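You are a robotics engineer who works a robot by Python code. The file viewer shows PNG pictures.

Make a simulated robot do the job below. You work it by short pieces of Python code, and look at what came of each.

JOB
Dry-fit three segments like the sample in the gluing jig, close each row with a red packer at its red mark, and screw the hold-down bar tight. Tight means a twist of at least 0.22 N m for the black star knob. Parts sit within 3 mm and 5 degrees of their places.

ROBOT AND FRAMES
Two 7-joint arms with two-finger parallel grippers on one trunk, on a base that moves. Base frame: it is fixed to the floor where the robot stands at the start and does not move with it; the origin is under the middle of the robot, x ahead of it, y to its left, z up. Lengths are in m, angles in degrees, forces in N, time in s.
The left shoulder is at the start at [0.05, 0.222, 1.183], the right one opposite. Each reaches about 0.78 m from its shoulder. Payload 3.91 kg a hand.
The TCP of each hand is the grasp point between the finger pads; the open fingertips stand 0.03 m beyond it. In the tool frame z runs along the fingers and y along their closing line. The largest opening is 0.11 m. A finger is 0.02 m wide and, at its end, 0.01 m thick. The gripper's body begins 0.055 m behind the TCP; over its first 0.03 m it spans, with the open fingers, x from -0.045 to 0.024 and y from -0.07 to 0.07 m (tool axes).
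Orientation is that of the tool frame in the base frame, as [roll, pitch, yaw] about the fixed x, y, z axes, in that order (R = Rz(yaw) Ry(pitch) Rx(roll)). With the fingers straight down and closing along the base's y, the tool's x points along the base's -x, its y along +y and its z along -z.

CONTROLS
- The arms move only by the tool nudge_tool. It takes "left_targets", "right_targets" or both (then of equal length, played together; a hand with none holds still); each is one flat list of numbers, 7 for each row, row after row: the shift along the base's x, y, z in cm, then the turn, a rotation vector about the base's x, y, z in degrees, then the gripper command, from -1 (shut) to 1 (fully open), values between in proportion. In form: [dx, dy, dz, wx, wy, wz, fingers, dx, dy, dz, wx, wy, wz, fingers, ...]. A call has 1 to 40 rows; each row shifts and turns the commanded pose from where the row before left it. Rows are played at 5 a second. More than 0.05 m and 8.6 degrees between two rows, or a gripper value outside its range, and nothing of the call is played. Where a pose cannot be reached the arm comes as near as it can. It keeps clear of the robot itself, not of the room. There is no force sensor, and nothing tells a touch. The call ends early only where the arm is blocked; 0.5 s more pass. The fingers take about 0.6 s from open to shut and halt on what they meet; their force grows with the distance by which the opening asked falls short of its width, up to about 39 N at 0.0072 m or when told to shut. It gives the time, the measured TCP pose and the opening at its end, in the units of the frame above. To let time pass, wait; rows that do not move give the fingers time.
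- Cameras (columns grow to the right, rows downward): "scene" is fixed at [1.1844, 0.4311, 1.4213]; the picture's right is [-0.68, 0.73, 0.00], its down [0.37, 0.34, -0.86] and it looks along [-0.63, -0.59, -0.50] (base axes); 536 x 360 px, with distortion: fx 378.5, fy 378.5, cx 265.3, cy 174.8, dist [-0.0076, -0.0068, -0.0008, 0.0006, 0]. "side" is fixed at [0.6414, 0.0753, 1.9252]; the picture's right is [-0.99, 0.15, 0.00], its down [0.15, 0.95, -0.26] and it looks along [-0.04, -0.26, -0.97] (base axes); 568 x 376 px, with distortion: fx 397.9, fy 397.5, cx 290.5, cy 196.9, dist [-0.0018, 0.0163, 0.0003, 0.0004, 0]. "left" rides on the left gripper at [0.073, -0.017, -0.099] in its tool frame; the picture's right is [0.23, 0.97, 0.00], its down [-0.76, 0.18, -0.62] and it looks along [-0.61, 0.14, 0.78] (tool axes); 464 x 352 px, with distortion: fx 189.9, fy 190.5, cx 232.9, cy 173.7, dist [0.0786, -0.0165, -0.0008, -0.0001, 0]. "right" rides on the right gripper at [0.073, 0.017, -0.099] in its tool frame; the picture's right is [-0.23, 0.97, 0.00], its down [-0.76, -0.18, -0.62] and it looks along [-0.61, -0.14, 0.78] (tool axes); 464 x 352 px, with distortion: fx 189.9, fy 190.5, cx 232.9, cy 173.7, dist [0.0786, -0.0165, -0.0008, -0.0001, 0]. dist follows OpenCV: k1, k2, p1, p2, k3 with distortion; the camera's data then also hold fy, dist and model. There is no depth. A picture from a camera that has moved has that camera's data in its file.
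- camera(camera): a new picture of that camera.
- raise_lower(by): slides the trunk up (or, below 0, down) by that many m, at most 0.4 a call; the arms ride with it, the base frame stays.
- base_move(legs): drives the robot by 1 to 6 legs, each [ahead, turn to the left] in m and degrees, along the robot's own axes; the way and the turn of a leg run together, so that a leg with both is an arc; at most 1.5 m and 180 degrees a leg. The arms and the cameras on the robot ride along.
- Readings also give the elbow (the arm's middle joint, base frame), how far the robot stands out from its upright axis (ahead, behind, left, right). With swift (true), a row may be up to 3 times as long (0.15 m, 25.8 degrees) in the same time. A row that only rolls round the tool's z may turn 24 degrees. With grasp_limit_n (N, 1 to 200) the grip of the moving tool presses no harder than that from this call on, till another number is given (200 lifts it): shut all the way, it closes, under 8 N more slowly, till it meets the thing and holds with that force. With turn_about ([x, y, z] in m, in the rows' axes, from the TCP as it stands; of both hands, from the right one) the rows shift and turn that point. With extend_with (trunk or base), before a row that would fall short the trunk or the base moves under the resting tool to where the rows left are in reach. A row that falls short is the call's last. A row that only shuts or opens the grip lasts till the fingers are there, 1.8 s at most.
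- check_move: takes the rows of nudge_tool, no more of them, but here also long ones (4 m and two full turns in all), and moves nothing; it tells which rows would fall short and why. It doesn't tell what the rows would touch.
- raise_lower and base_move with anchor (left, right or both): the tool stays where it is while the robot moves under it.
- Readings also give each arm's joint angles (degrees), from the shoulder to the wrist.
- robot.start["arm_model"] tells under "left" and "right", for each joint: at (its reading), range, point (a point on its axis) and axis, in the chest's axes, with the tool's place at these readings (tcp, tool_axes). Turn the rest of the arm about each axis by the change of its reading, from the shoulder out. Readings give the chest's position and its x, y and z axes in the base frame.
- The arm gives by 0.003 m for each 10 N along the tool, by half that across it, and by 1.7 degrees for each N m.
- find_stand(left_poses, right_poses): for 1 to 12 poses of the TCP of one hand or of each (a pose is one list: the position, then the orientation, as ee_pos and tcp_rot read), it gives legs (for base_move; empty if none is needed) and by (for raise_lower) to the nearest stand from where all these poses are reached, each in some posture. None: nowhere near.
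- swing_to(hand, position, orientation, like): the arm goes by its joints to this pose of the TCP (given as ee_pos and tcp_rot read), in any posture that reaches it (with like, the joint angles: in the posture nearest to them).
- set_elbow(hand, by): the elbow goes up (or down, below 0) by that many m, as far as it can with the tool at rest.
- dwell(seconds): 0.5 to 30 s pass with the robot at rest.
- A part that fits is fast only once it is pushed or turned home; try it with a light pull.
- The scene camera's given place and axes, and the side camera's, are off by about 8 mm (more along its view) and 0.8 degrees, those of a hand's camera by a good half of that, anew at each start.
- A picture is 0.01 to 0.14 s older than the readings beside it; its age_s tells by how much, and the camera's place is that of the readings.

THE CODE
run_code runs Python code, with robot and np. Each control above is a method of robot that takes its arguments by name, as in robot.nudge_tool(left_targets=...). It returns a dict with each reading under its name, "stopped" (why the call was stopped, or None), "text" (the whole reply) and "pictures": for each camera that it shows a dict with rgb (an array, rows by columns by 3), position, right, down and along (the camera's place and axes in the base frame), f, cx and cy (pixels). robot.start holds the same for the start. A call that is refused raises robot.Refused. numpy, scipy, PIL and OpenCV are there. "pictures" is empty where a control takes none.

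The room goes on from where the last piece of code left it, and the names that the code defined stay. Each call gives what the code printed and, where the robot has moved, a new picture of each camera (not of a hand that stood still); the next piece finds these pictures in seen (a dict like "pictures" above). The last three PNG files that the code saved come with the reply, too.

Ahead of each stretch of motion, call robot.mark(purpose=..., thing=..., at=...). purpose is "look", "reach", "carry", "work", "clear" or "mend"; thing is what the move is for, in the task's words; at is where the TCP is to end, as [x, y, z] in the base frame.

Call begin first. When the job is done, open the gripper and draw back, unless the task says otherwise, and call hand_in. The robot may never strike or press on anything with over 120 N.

Request:
begin()

```text
The code runs in /workdir/runs/start0.
t: 0.0
left_ee_pos: [0.39, 0.1047, 1.1393]
left_tcp_rot: [-180.0, 0.0, -179.9]
left_gripper_width: 0.11
left_joint angles: [113.9, 33.8, -90.7, 105.0, -67.5, 96.8, -107.4]
left_elbow: [0.2886, 0.3715, 1.29]
right_ee_pos: [0.3418, -0.2147, 1.112]
right_tcp_rot: [179.8, 0.1, -180.0]
right_gripper_width: 0.1099
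right_joint angles: [101.3, 58.0, -77.3, 122.9, -72.4, 105.0, -112.0]
right_elbow: [0.2162, -0.4628, 1.2241]
trunk travel left (down, up): [-0.425, 0.057]
robot x, y, heading: [-0.0017, 0.0008, -0.0]
stands out: [0.435, 0.293, 0.428, 0.527]
chest position: [0.0004, 0.0002, 1.1834]
chest axes: [[1.0, 0.0, 0.0], [0.0, 1.0, 0.0], [0.0, 0.0, 1.0]]
at 0 s; pictures: scene, right, left, side
```

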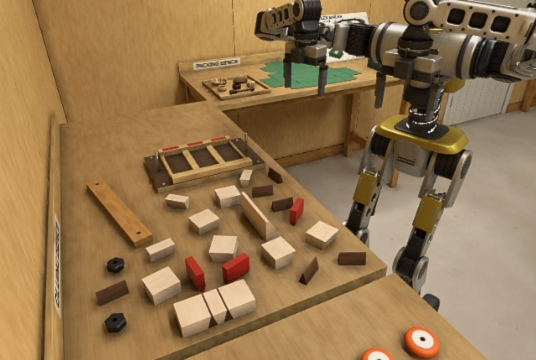

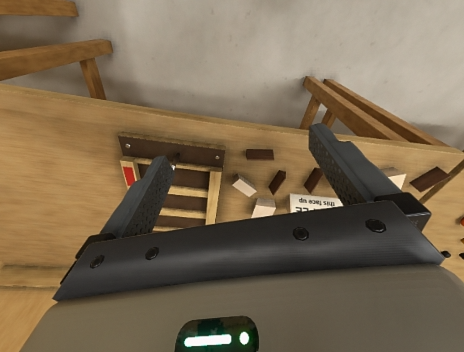

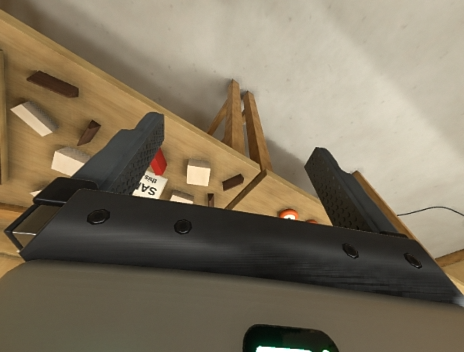

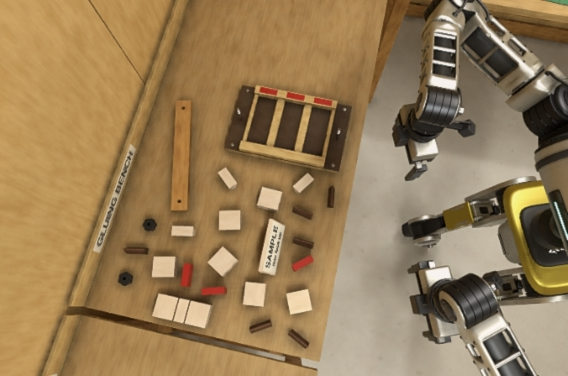

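```python
import numpy as np, cv2
from PIL import Image
print(robot.start.keys())
P=robot.start['pictures']
for k,v in P.items():
    print(k,{a:(b if a!='rgb' else b.shape) for a,b in v.items()})
def crop(pic,box,s,name):
    im=Image.fromarray(pic['rgb']).crop(box)
    im=im.resize((im.width*s,im.height*s),Image.BICUBIC); im.save(name)
crop(P['side'],(110,70,370,370),4,'a.png')
crop(P['scene'],(70,120,400,350),4,'b.png')
print(robot.start['arm_model'])
```

```text
dict_keys(['stopped', 'text', 't', 'left_ee_pos', 'left_tcp_rot', 'left_gripper_width', 'left_joint angles', 'left_elbow', 'right_ee_pos', 'right_tcp_rot', 'right_gripper_width', 'right_joint angles', 'right_elbow', 'trunk travel left (down, up)', 'robot x, y, heading', 'stands out', 'chest position', 'chest axes', 'pictures', 'arm_model'])
scene {'position': array([1.1844, 0.4311, 1.4213]), 'right': array([-0.6832,  0.7302,  0.    ]), 'down': array([ 0.3684,  0.3447, -0.8634]), 'along': array([-0.6305, -0.5899, -0.5045]), 'f': 378.5, 'cx': 265.3, 'cy': 174.8, 'fy': 378.5, 'dist': array([-0.0076, -0.0068, -0.0008,  0.0006,  0.    ]), 'model': 'radial', 'age_s': 0.06, 'rgb': (360, 536, 3)}
right {'position': array([ 0.2688, -0.199 ,  1.2117]), 'right': array([2.276e-01, 9.738e-01, 9.000e-04]), 'down': array([ 0.7615, -0.1786,  0.6231]), 'along': array([ 0.6069, -0.1412, -0.7822]), 'f': 189.9, 'cx': 232.9, 'cy': 173.7, 'fy': 190.5, 'dist': array([ 0.0786, -0.0165, -0.0008, -0.0001,  0.    ]), 'model': 'radial', 'age_s': 0.026, 'rgb': (352, 464, 3)}
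left {'position': array([0.3182, 0.0867, 1.2382]), 'right': array([-2.302e-01,  9.731e-01,  3.000e-04]), 'down': array([0.7611, 0.1798, 0.6233]), 'along': array([ 0.6065,  0.1437, -0.7821]), 'f': 189.9, 'cx': 232.9, 'cy': 173.7, 'fy': 190.5, 'dist': array([ 0.0786, -0.0165, -0.0008, -0.0001,  0.    ]), 'model': 'radial', 'age_s': 0.038, 'rgb': (352, 464, 3)}
side {'position': array([0.6414, 0.0753, 1.9252]), 'right': array([-0.9882,  0.1531,  0.    ]), 'down': array([ 0.1477,  0.9538, -0.2615]), 'along': array([-0.04  , -0.2584, -0.9652]), 'f': 397.9, 'cx': 290.5, 'cy': 196.9, 'fy': 397.5, 'dist': array([-0.0018,  0.0163,  0.0003,  0.0004,  0.    ]), 'model': 'radial', 'age_s': 0.094, 'rgb': (376, 568, 3)}
{'left': {'at': [113.95, 33.81, -90.73, 105.01, -67.45, 96.84, -107.45], 'range': [[-66.0, 170.0], [-23.0, 147.0], [-147.0, 147.0], [2.0, 144.0], [-164.0, 164.0], [-115.0, 115.0], [-172.0, 172.0]], 'point': [[0.05, 0.1578, 0.0], [0.05, 0.2222, 0.0], [0.1178, 0.2719, 0.0301], [0.2863, 0.3712, 0.1046], [0.3312, 0.2904, 0.1233], [0.3898, 0.1051, 0.1467], [0.3899, 0.105, 0.0917]], 'axis': [[0.0, -1.0, 0.0], [-0.4059, 0.0, 0.9139], [-0.7594, -0.5565, -0.3372], [0.3994, 0.0105, -0.9167], [-0.2995, 0.9466, -0.1196], [0.9534, 0.3017, 0.0005], [-0.0007, 0.0004, 1.0]], 'slides': [False, False, False, False, False, False, False], 'tcp': [0.39, 0.105, -0.0433], 'tool_axes': [[-1.0, -0.0019, -0.0007], [-0.0019, 1.0, -0.0004], [0.0007, -0.0004, -1.0]]}, 'right': {'at': [101.32, 57.95, -77.34, 122.88, -72.39, 105.01, -112.0], 'range': [[-66.0, 170.0], [-23.0, 147.0], [-147.0, 147.0], [2.0, 144.0], [-164.0, 164.0], [-115.0, 115.0], [-172.0, 172.0]], 'point': [[0.05, -0.1578, 0.0], [0.05, -0.2222, 0.0], [0.0965, -0.2979, 0.0093], [0.2202, -0.4641, 0.0385], [0.2707, -0.3903, 0.0684], [0.3416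, -0.215, 0.1193], [0.3417, -0.2149, 0.0643]], 'axis': [[0.0, -1.0, 0.0], [0.1963, 0.0, -0.9806], [0.5203, -0.8476, 0.1041], [-0.3737, -0.1163, 0.9202], [0.3624, 0.8949, 0.2603], [-0.9269, 0.3754, -0.0001], [0.0006, 0.0013, -1.0]], 'slides': [False, False, False, False, False, False, False], 'tcp': [0.3418, -0.2148, -0.0707], 'tool_axes': [[-1.0, 0.0008, -0.0006], [0.0008, 1.0, 0.0013], [0.0006, 0.0013, -1.0]]}}
at 0 s; pictures: a.png, b.png
```

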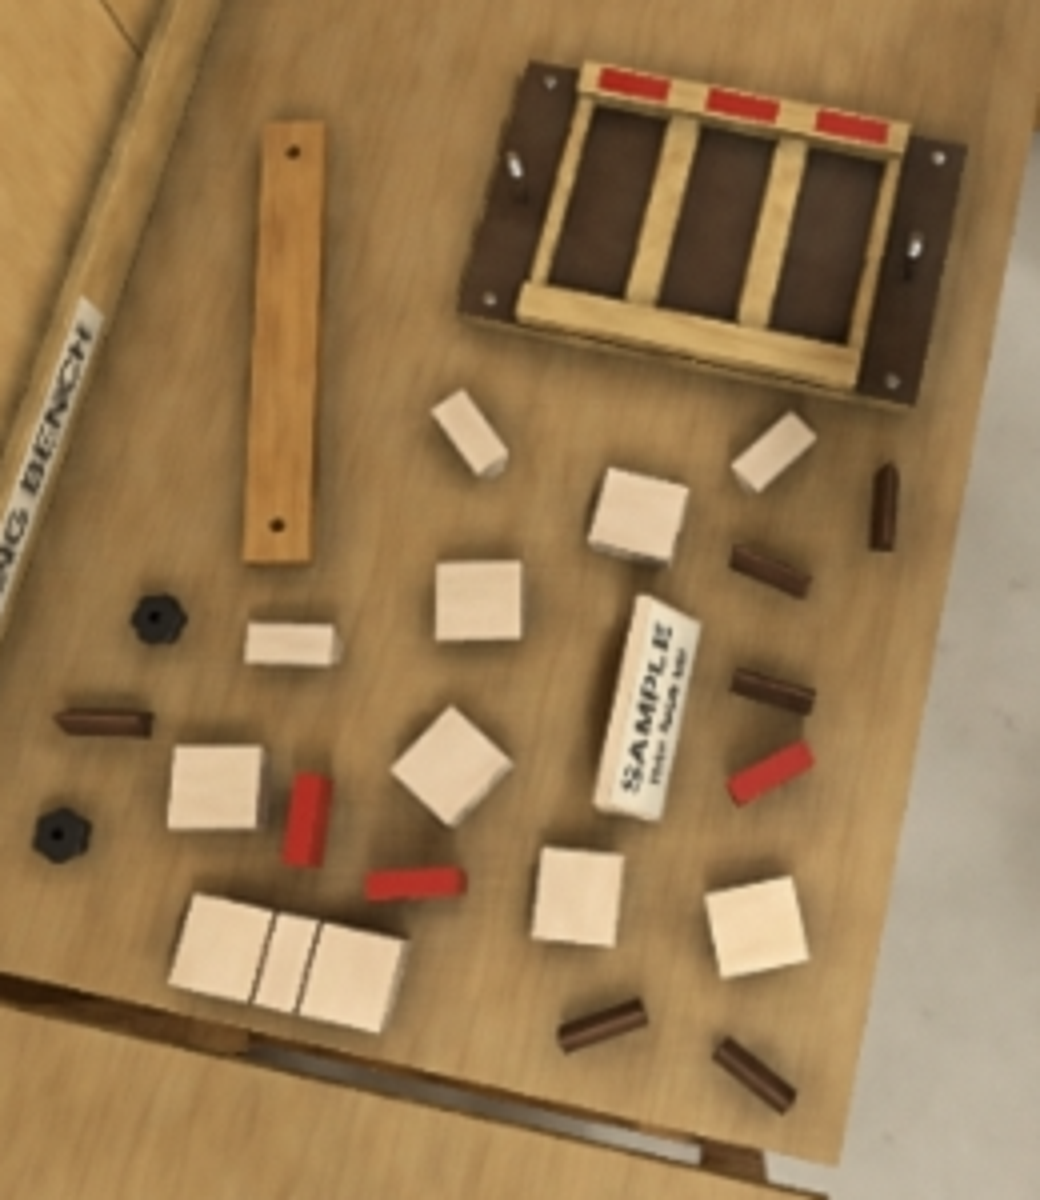

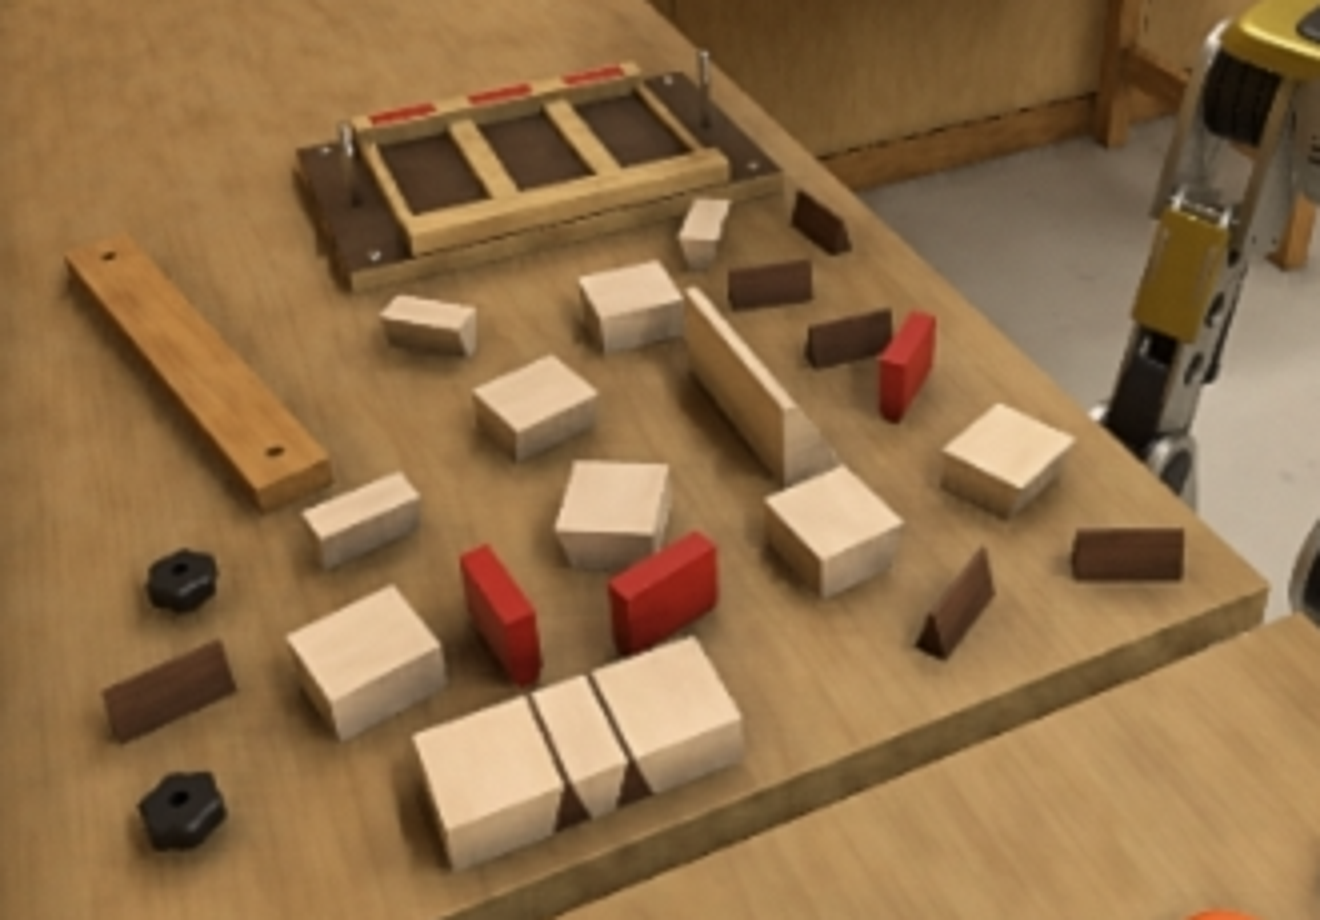

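```python
from scipy.spatial.transform import Rotation as Rot
from scipy.optimize import least_squares
def camK(p): return np.array([[p['f'],0,p['cx']],[0,p.get('fy',p['f']),p['cy']],[0,0,1.]])
def camR(p): # cam->base
    M=np.array([p['right'],p['down'],p['along']]).T
    U,_,Vt=np.linalg.svd(M); return U@Vt
def proj(p,X):
    X=np.atleast_2d(np.array(X,float)); Xc=(X-p['position'])@camR(p)
    x=Xc[:,0]/Xc[:,2]; y=Xc[:,1]/Xc[:,2]; k1,k2,p1,p2,k3=p['dist']; r2=x*x+y*y
    g=1+k1*r2+k2*r2*r2+k3*r2**3
    xd=x*g+2*p1*x*y+p2*(r2+2*x*x); yd=y*g+p1*(r2+2*y*y)+2*p2*x*y
    return np.c_[p['f']*xd+p['cx'],p['fy']*yd+p['cy']]
def ray(p,uv):
    uv=np.atleast_2d(np.array(uv,float))
    n=cv2.undistortPointsIter(uv.reshape(-1,1,2),camK(p),np.array(p['dist']),None,None,(cv2.TERM_CRITERIA_COUNT,50,1e-9)).reshape(-1,2)
    d=np.c_[n,np.ones(len(n))]@camR(p).T
    return d/np.linalg.norm(d,axis=1)[:,None]
def onz(p,uv,z):
    d=ray(p,uv); return p['position']+d*((z-p['position'][2])/d[:,2])[:,None]
def tri(obs):
    A=np.zeros((3,3));b=np.zeros(3)
    for p,uv in obs:
        d=ray(p,uv)[0];M=np.eye(3)-np.outer(d,d);A+=M;b+=M@p['position']
    X=np.linalg.solve(A,b); return X,[np.round(proj(p,X)[0]-uv,1) for p,uv in obs]
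def zoom(pic,box,s,name,pts=None,lines=None,grid=10,gam=1.0):
    x0,y0,x1,y1=box
    a=np.array(Image.fromarray(pic['rgb']).crop(box).resize(((x1-x0)*s,(y1-y0)*s),Image.BICUBIC))
    if gam!=1: a=(255*(a/255.)**gam).astype(np.uint8)
    a=np.ascontiguousarray(a)
    T=lambda u,v:(int(round((u-x0+.5)*s-.5)),int(round((v-y0+.5)*s-.5)))
    if grid:
        for u in range(-(-x0//grid)*grid,x1,grid):
            c=T(u,0)[0]; cv2.line(a,(c,0),(c,8),(0,255,255),1); cv2.putText(a,str(u),(c-12,20),0,0.38,(0,255,255),1)
        for v in range(-(-y0//grid)*grid,y1,grid):
            c=T(0,v)[1]; cv2.line(a,(0,c),(8,c),(0,255,255),1); cv2.putText(a,str(v),(10,c+4),0,0.38,(0,255,255),1)
    if lines is not None:
        for L in lines:
            for i in range(len(L)-1): cv2.line(a,T(*L[i]),T(*L[i+1]),(0,255,0),1,cv2.LINE_AA)
    if pts is not None:
        for q in pts: cv2.drawMarker(a,T(*q),(0,0,255),cv2.MARKER_CROSS,9,1)
    if name: Image.fromarray(a).save(name)
    return a
np.set_printoptions(precision=4,suppress=True,linewidth=160)
zoom(P['scene'],(135,125,305,235),8,'a.png')
zoom(P['scene'],(135,215,305,345),8,'b.png')
zoom(P['scene'],(230,160,380,295),8,'c.png')
```

```text
at 0 s; pictures: a.png, b.png, c.png
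```

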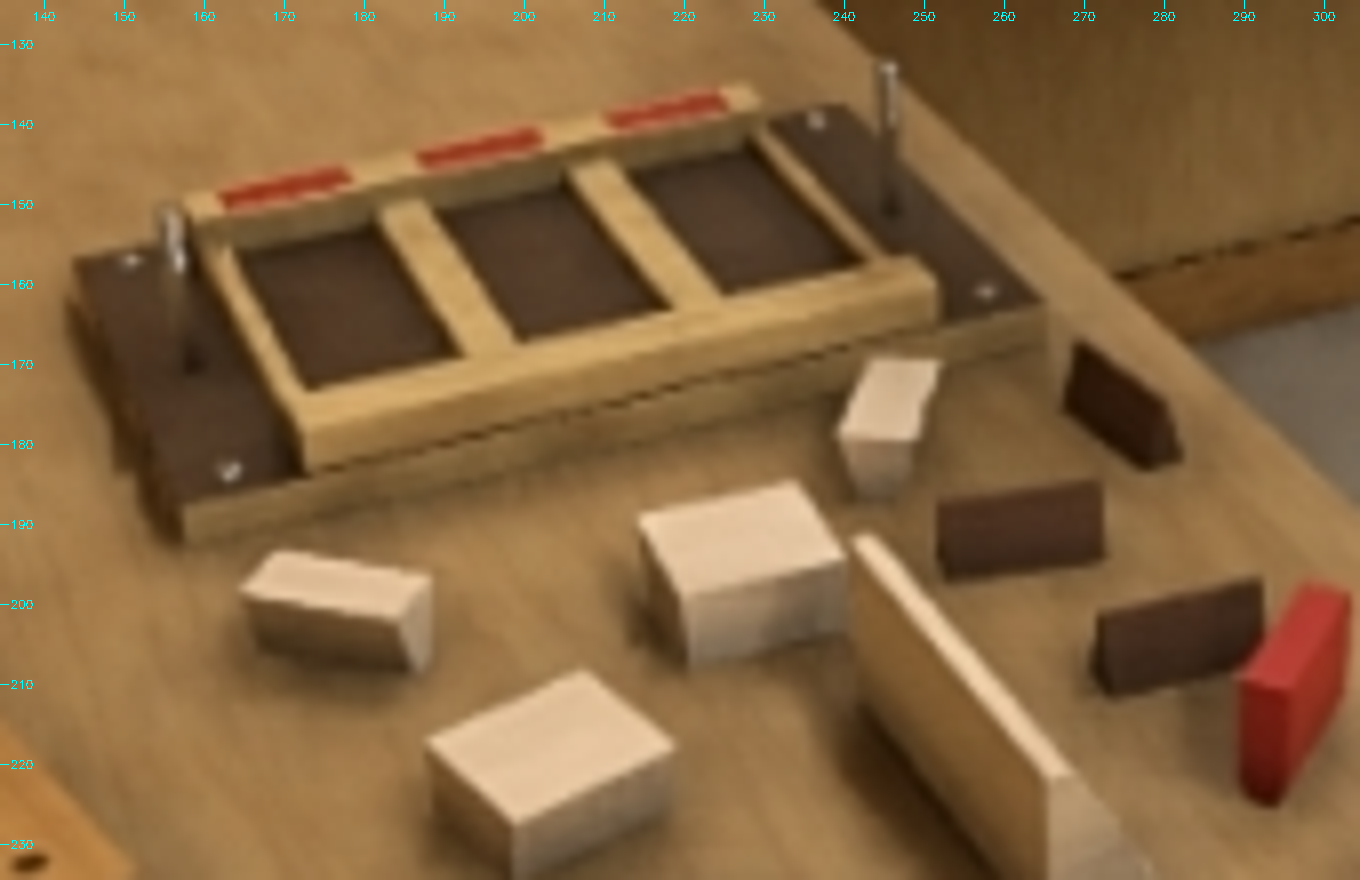

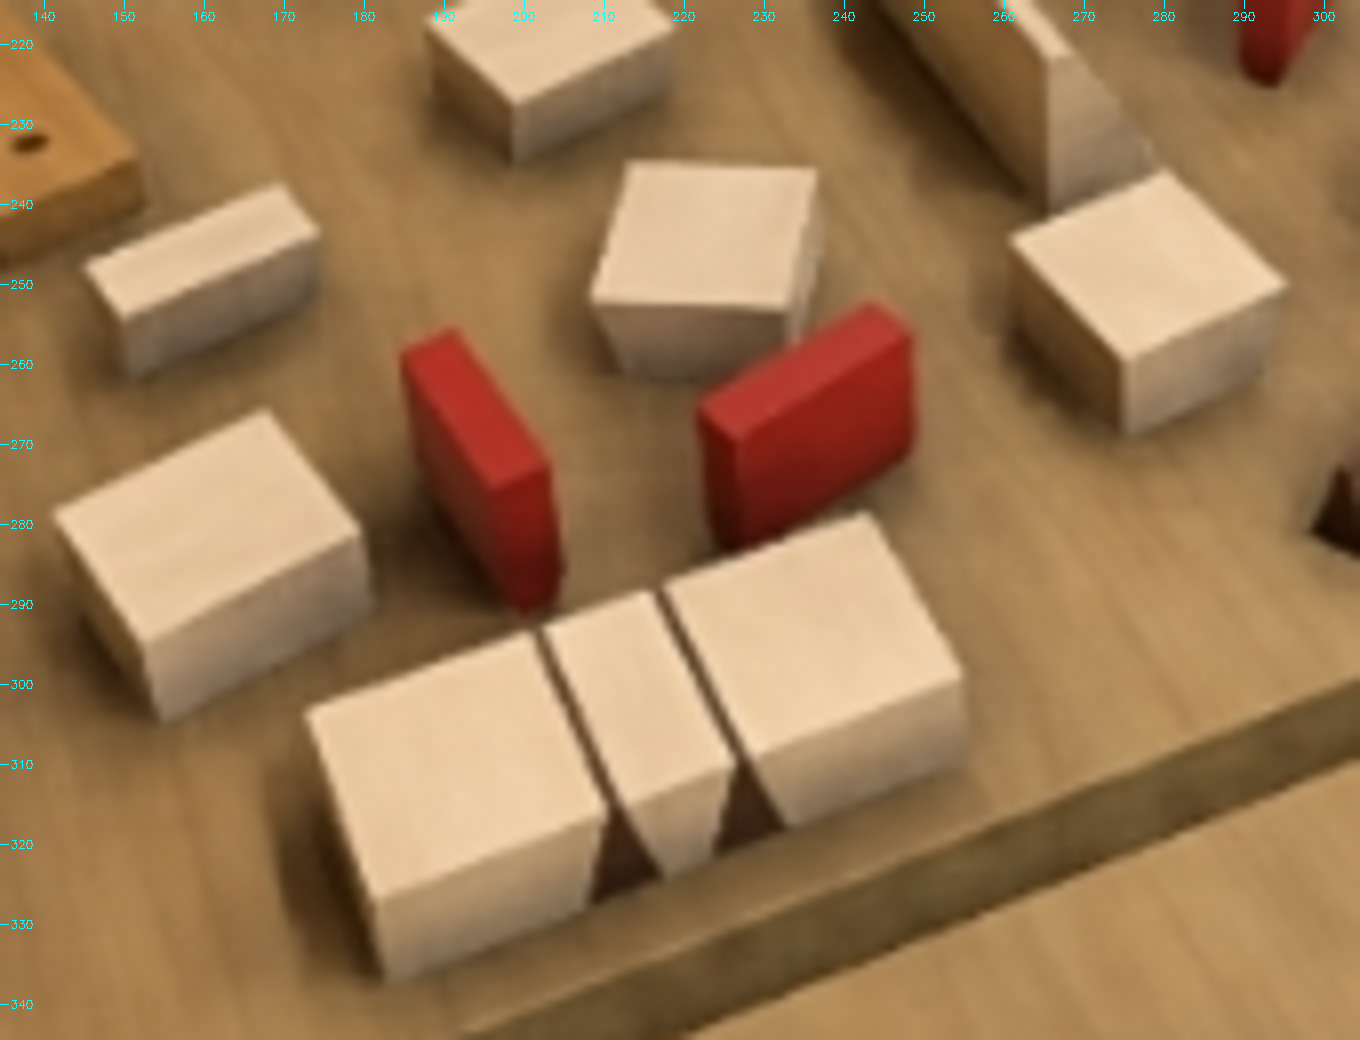

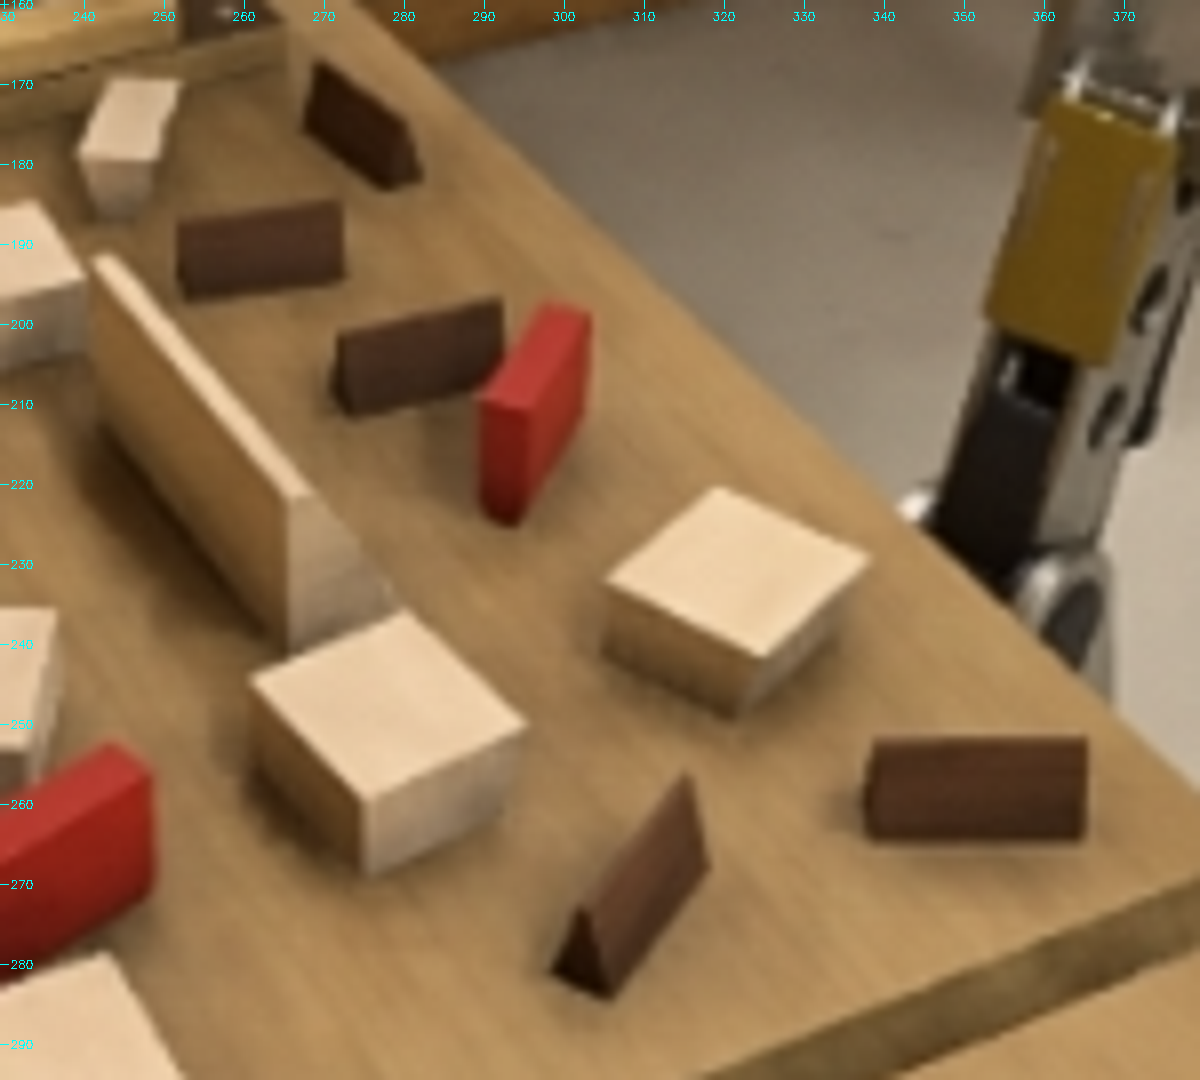

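```python
zoom(P['side'],(215,75,365,225),8,'a.png')
zoom(P['side'],(110,195,250,340),8,'b.png')
zoom(P['side'],(200,195,345,360),8,'c.png')
```

```text
at 0 s; pictures: a.png, b.png, c.png
```

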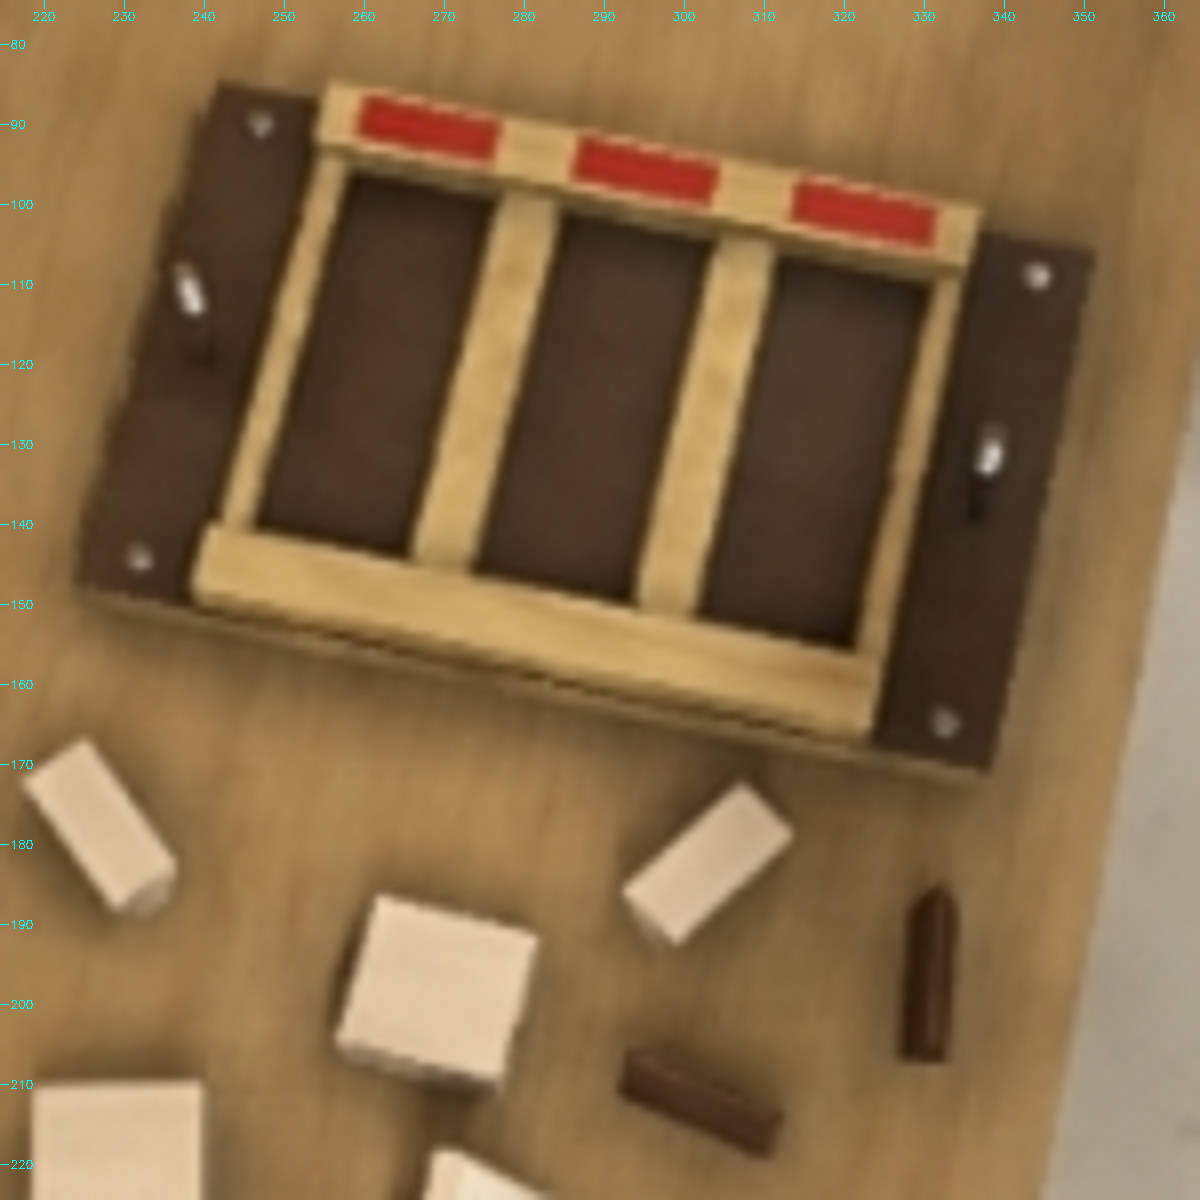

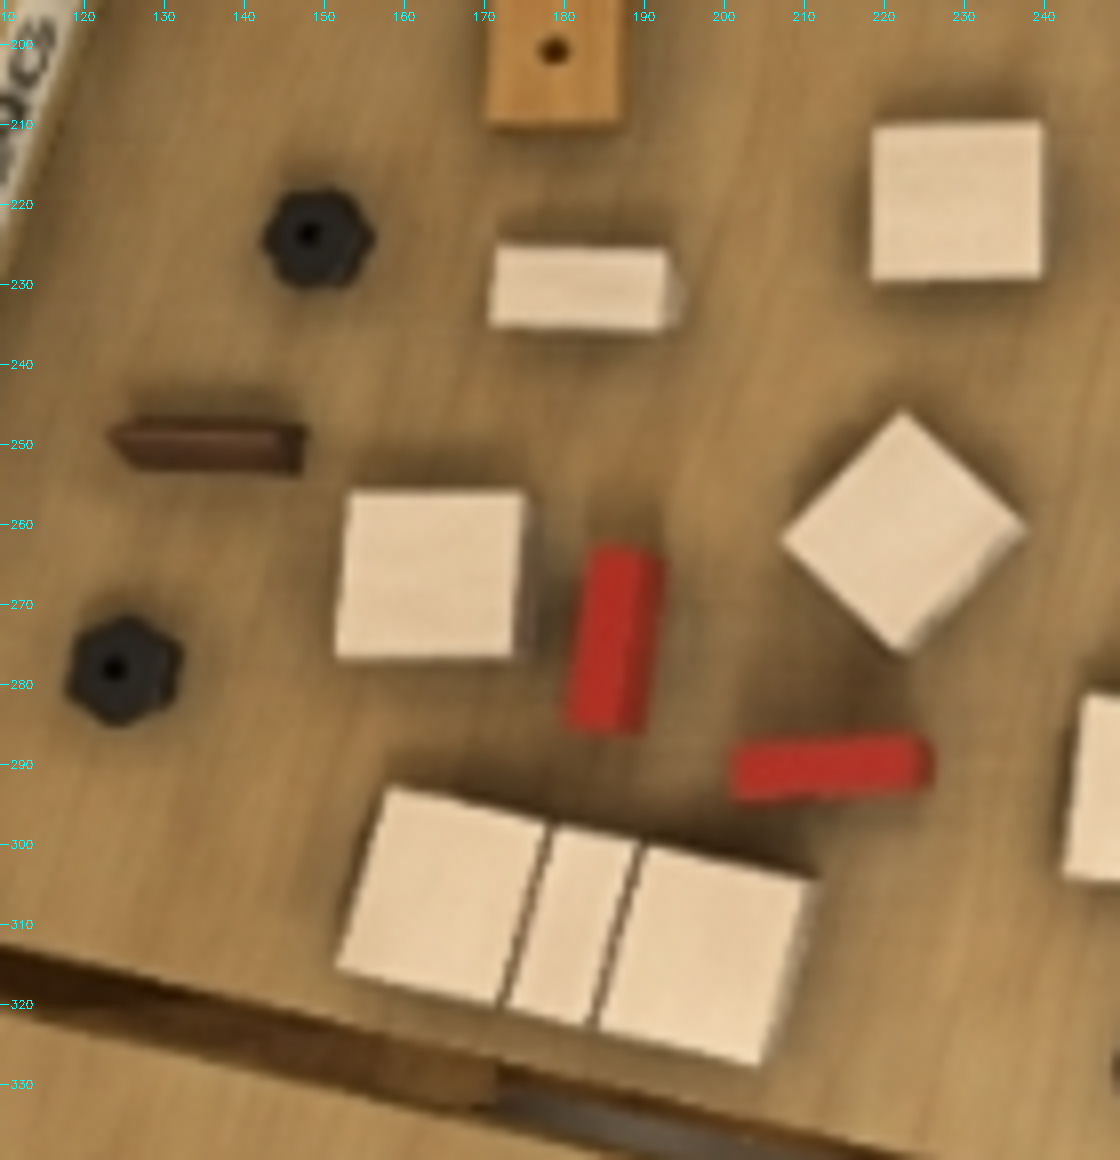

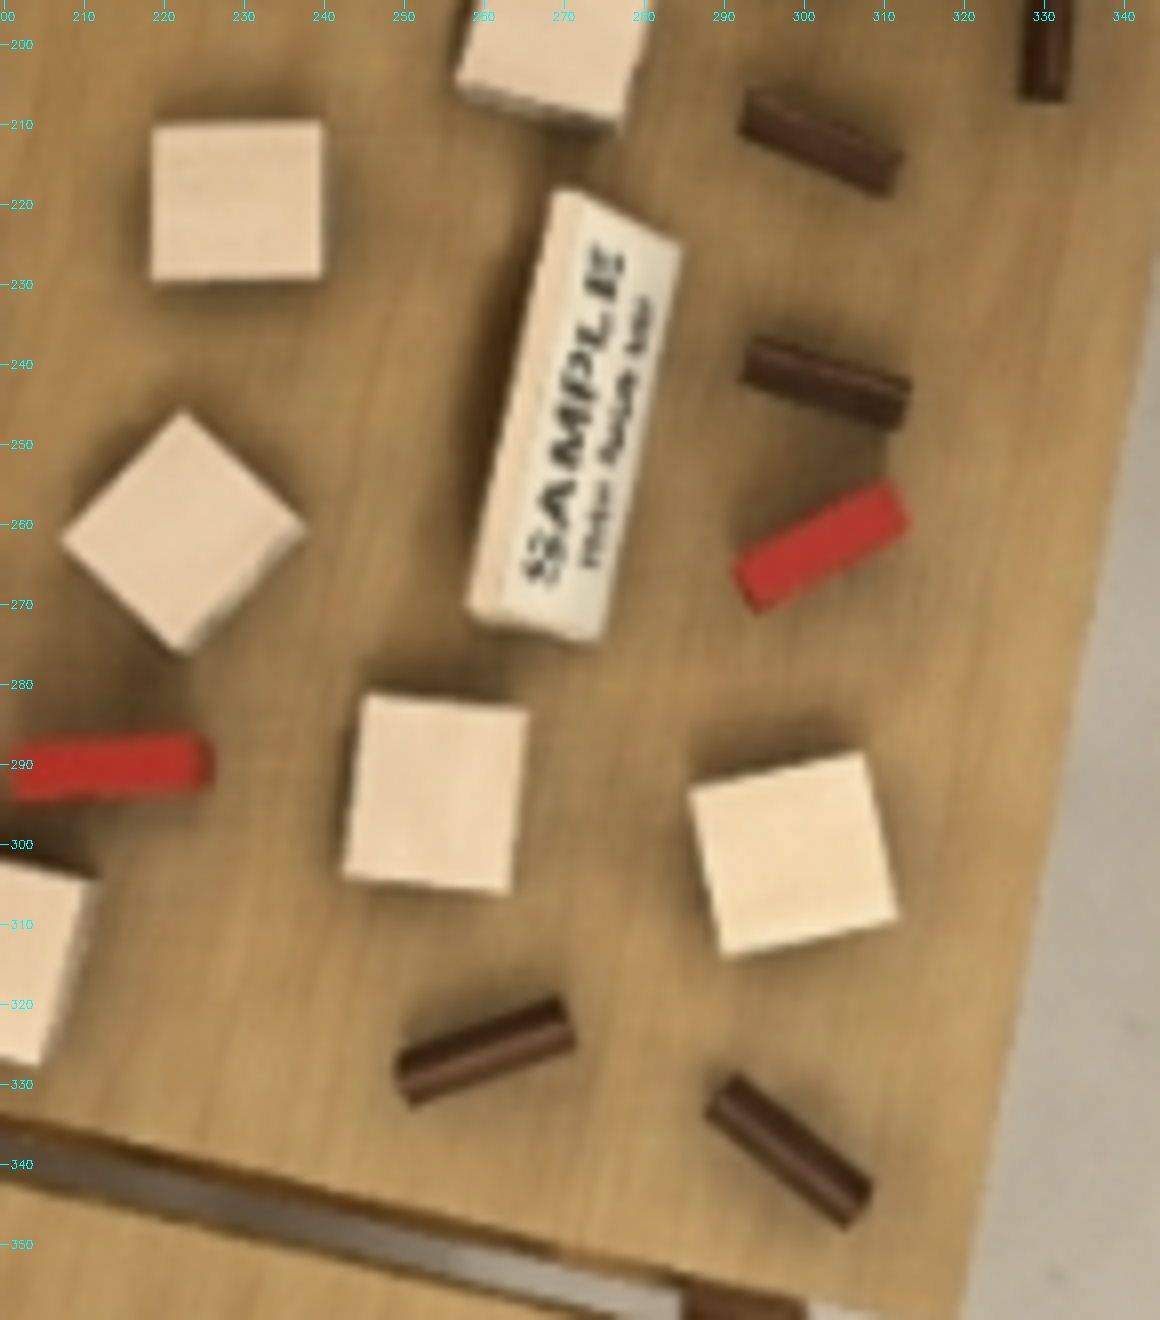

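```python
zoom(P['right'],(100,110,340,250),6,'a.png')
zoom(P['left'],(0,40,260,220),5,'b.png')
zoom(P['scene'],(75,170,185,345),7,'c.png')
```

```text
at 0 s; pictures: a.png, b.png, c.png
```

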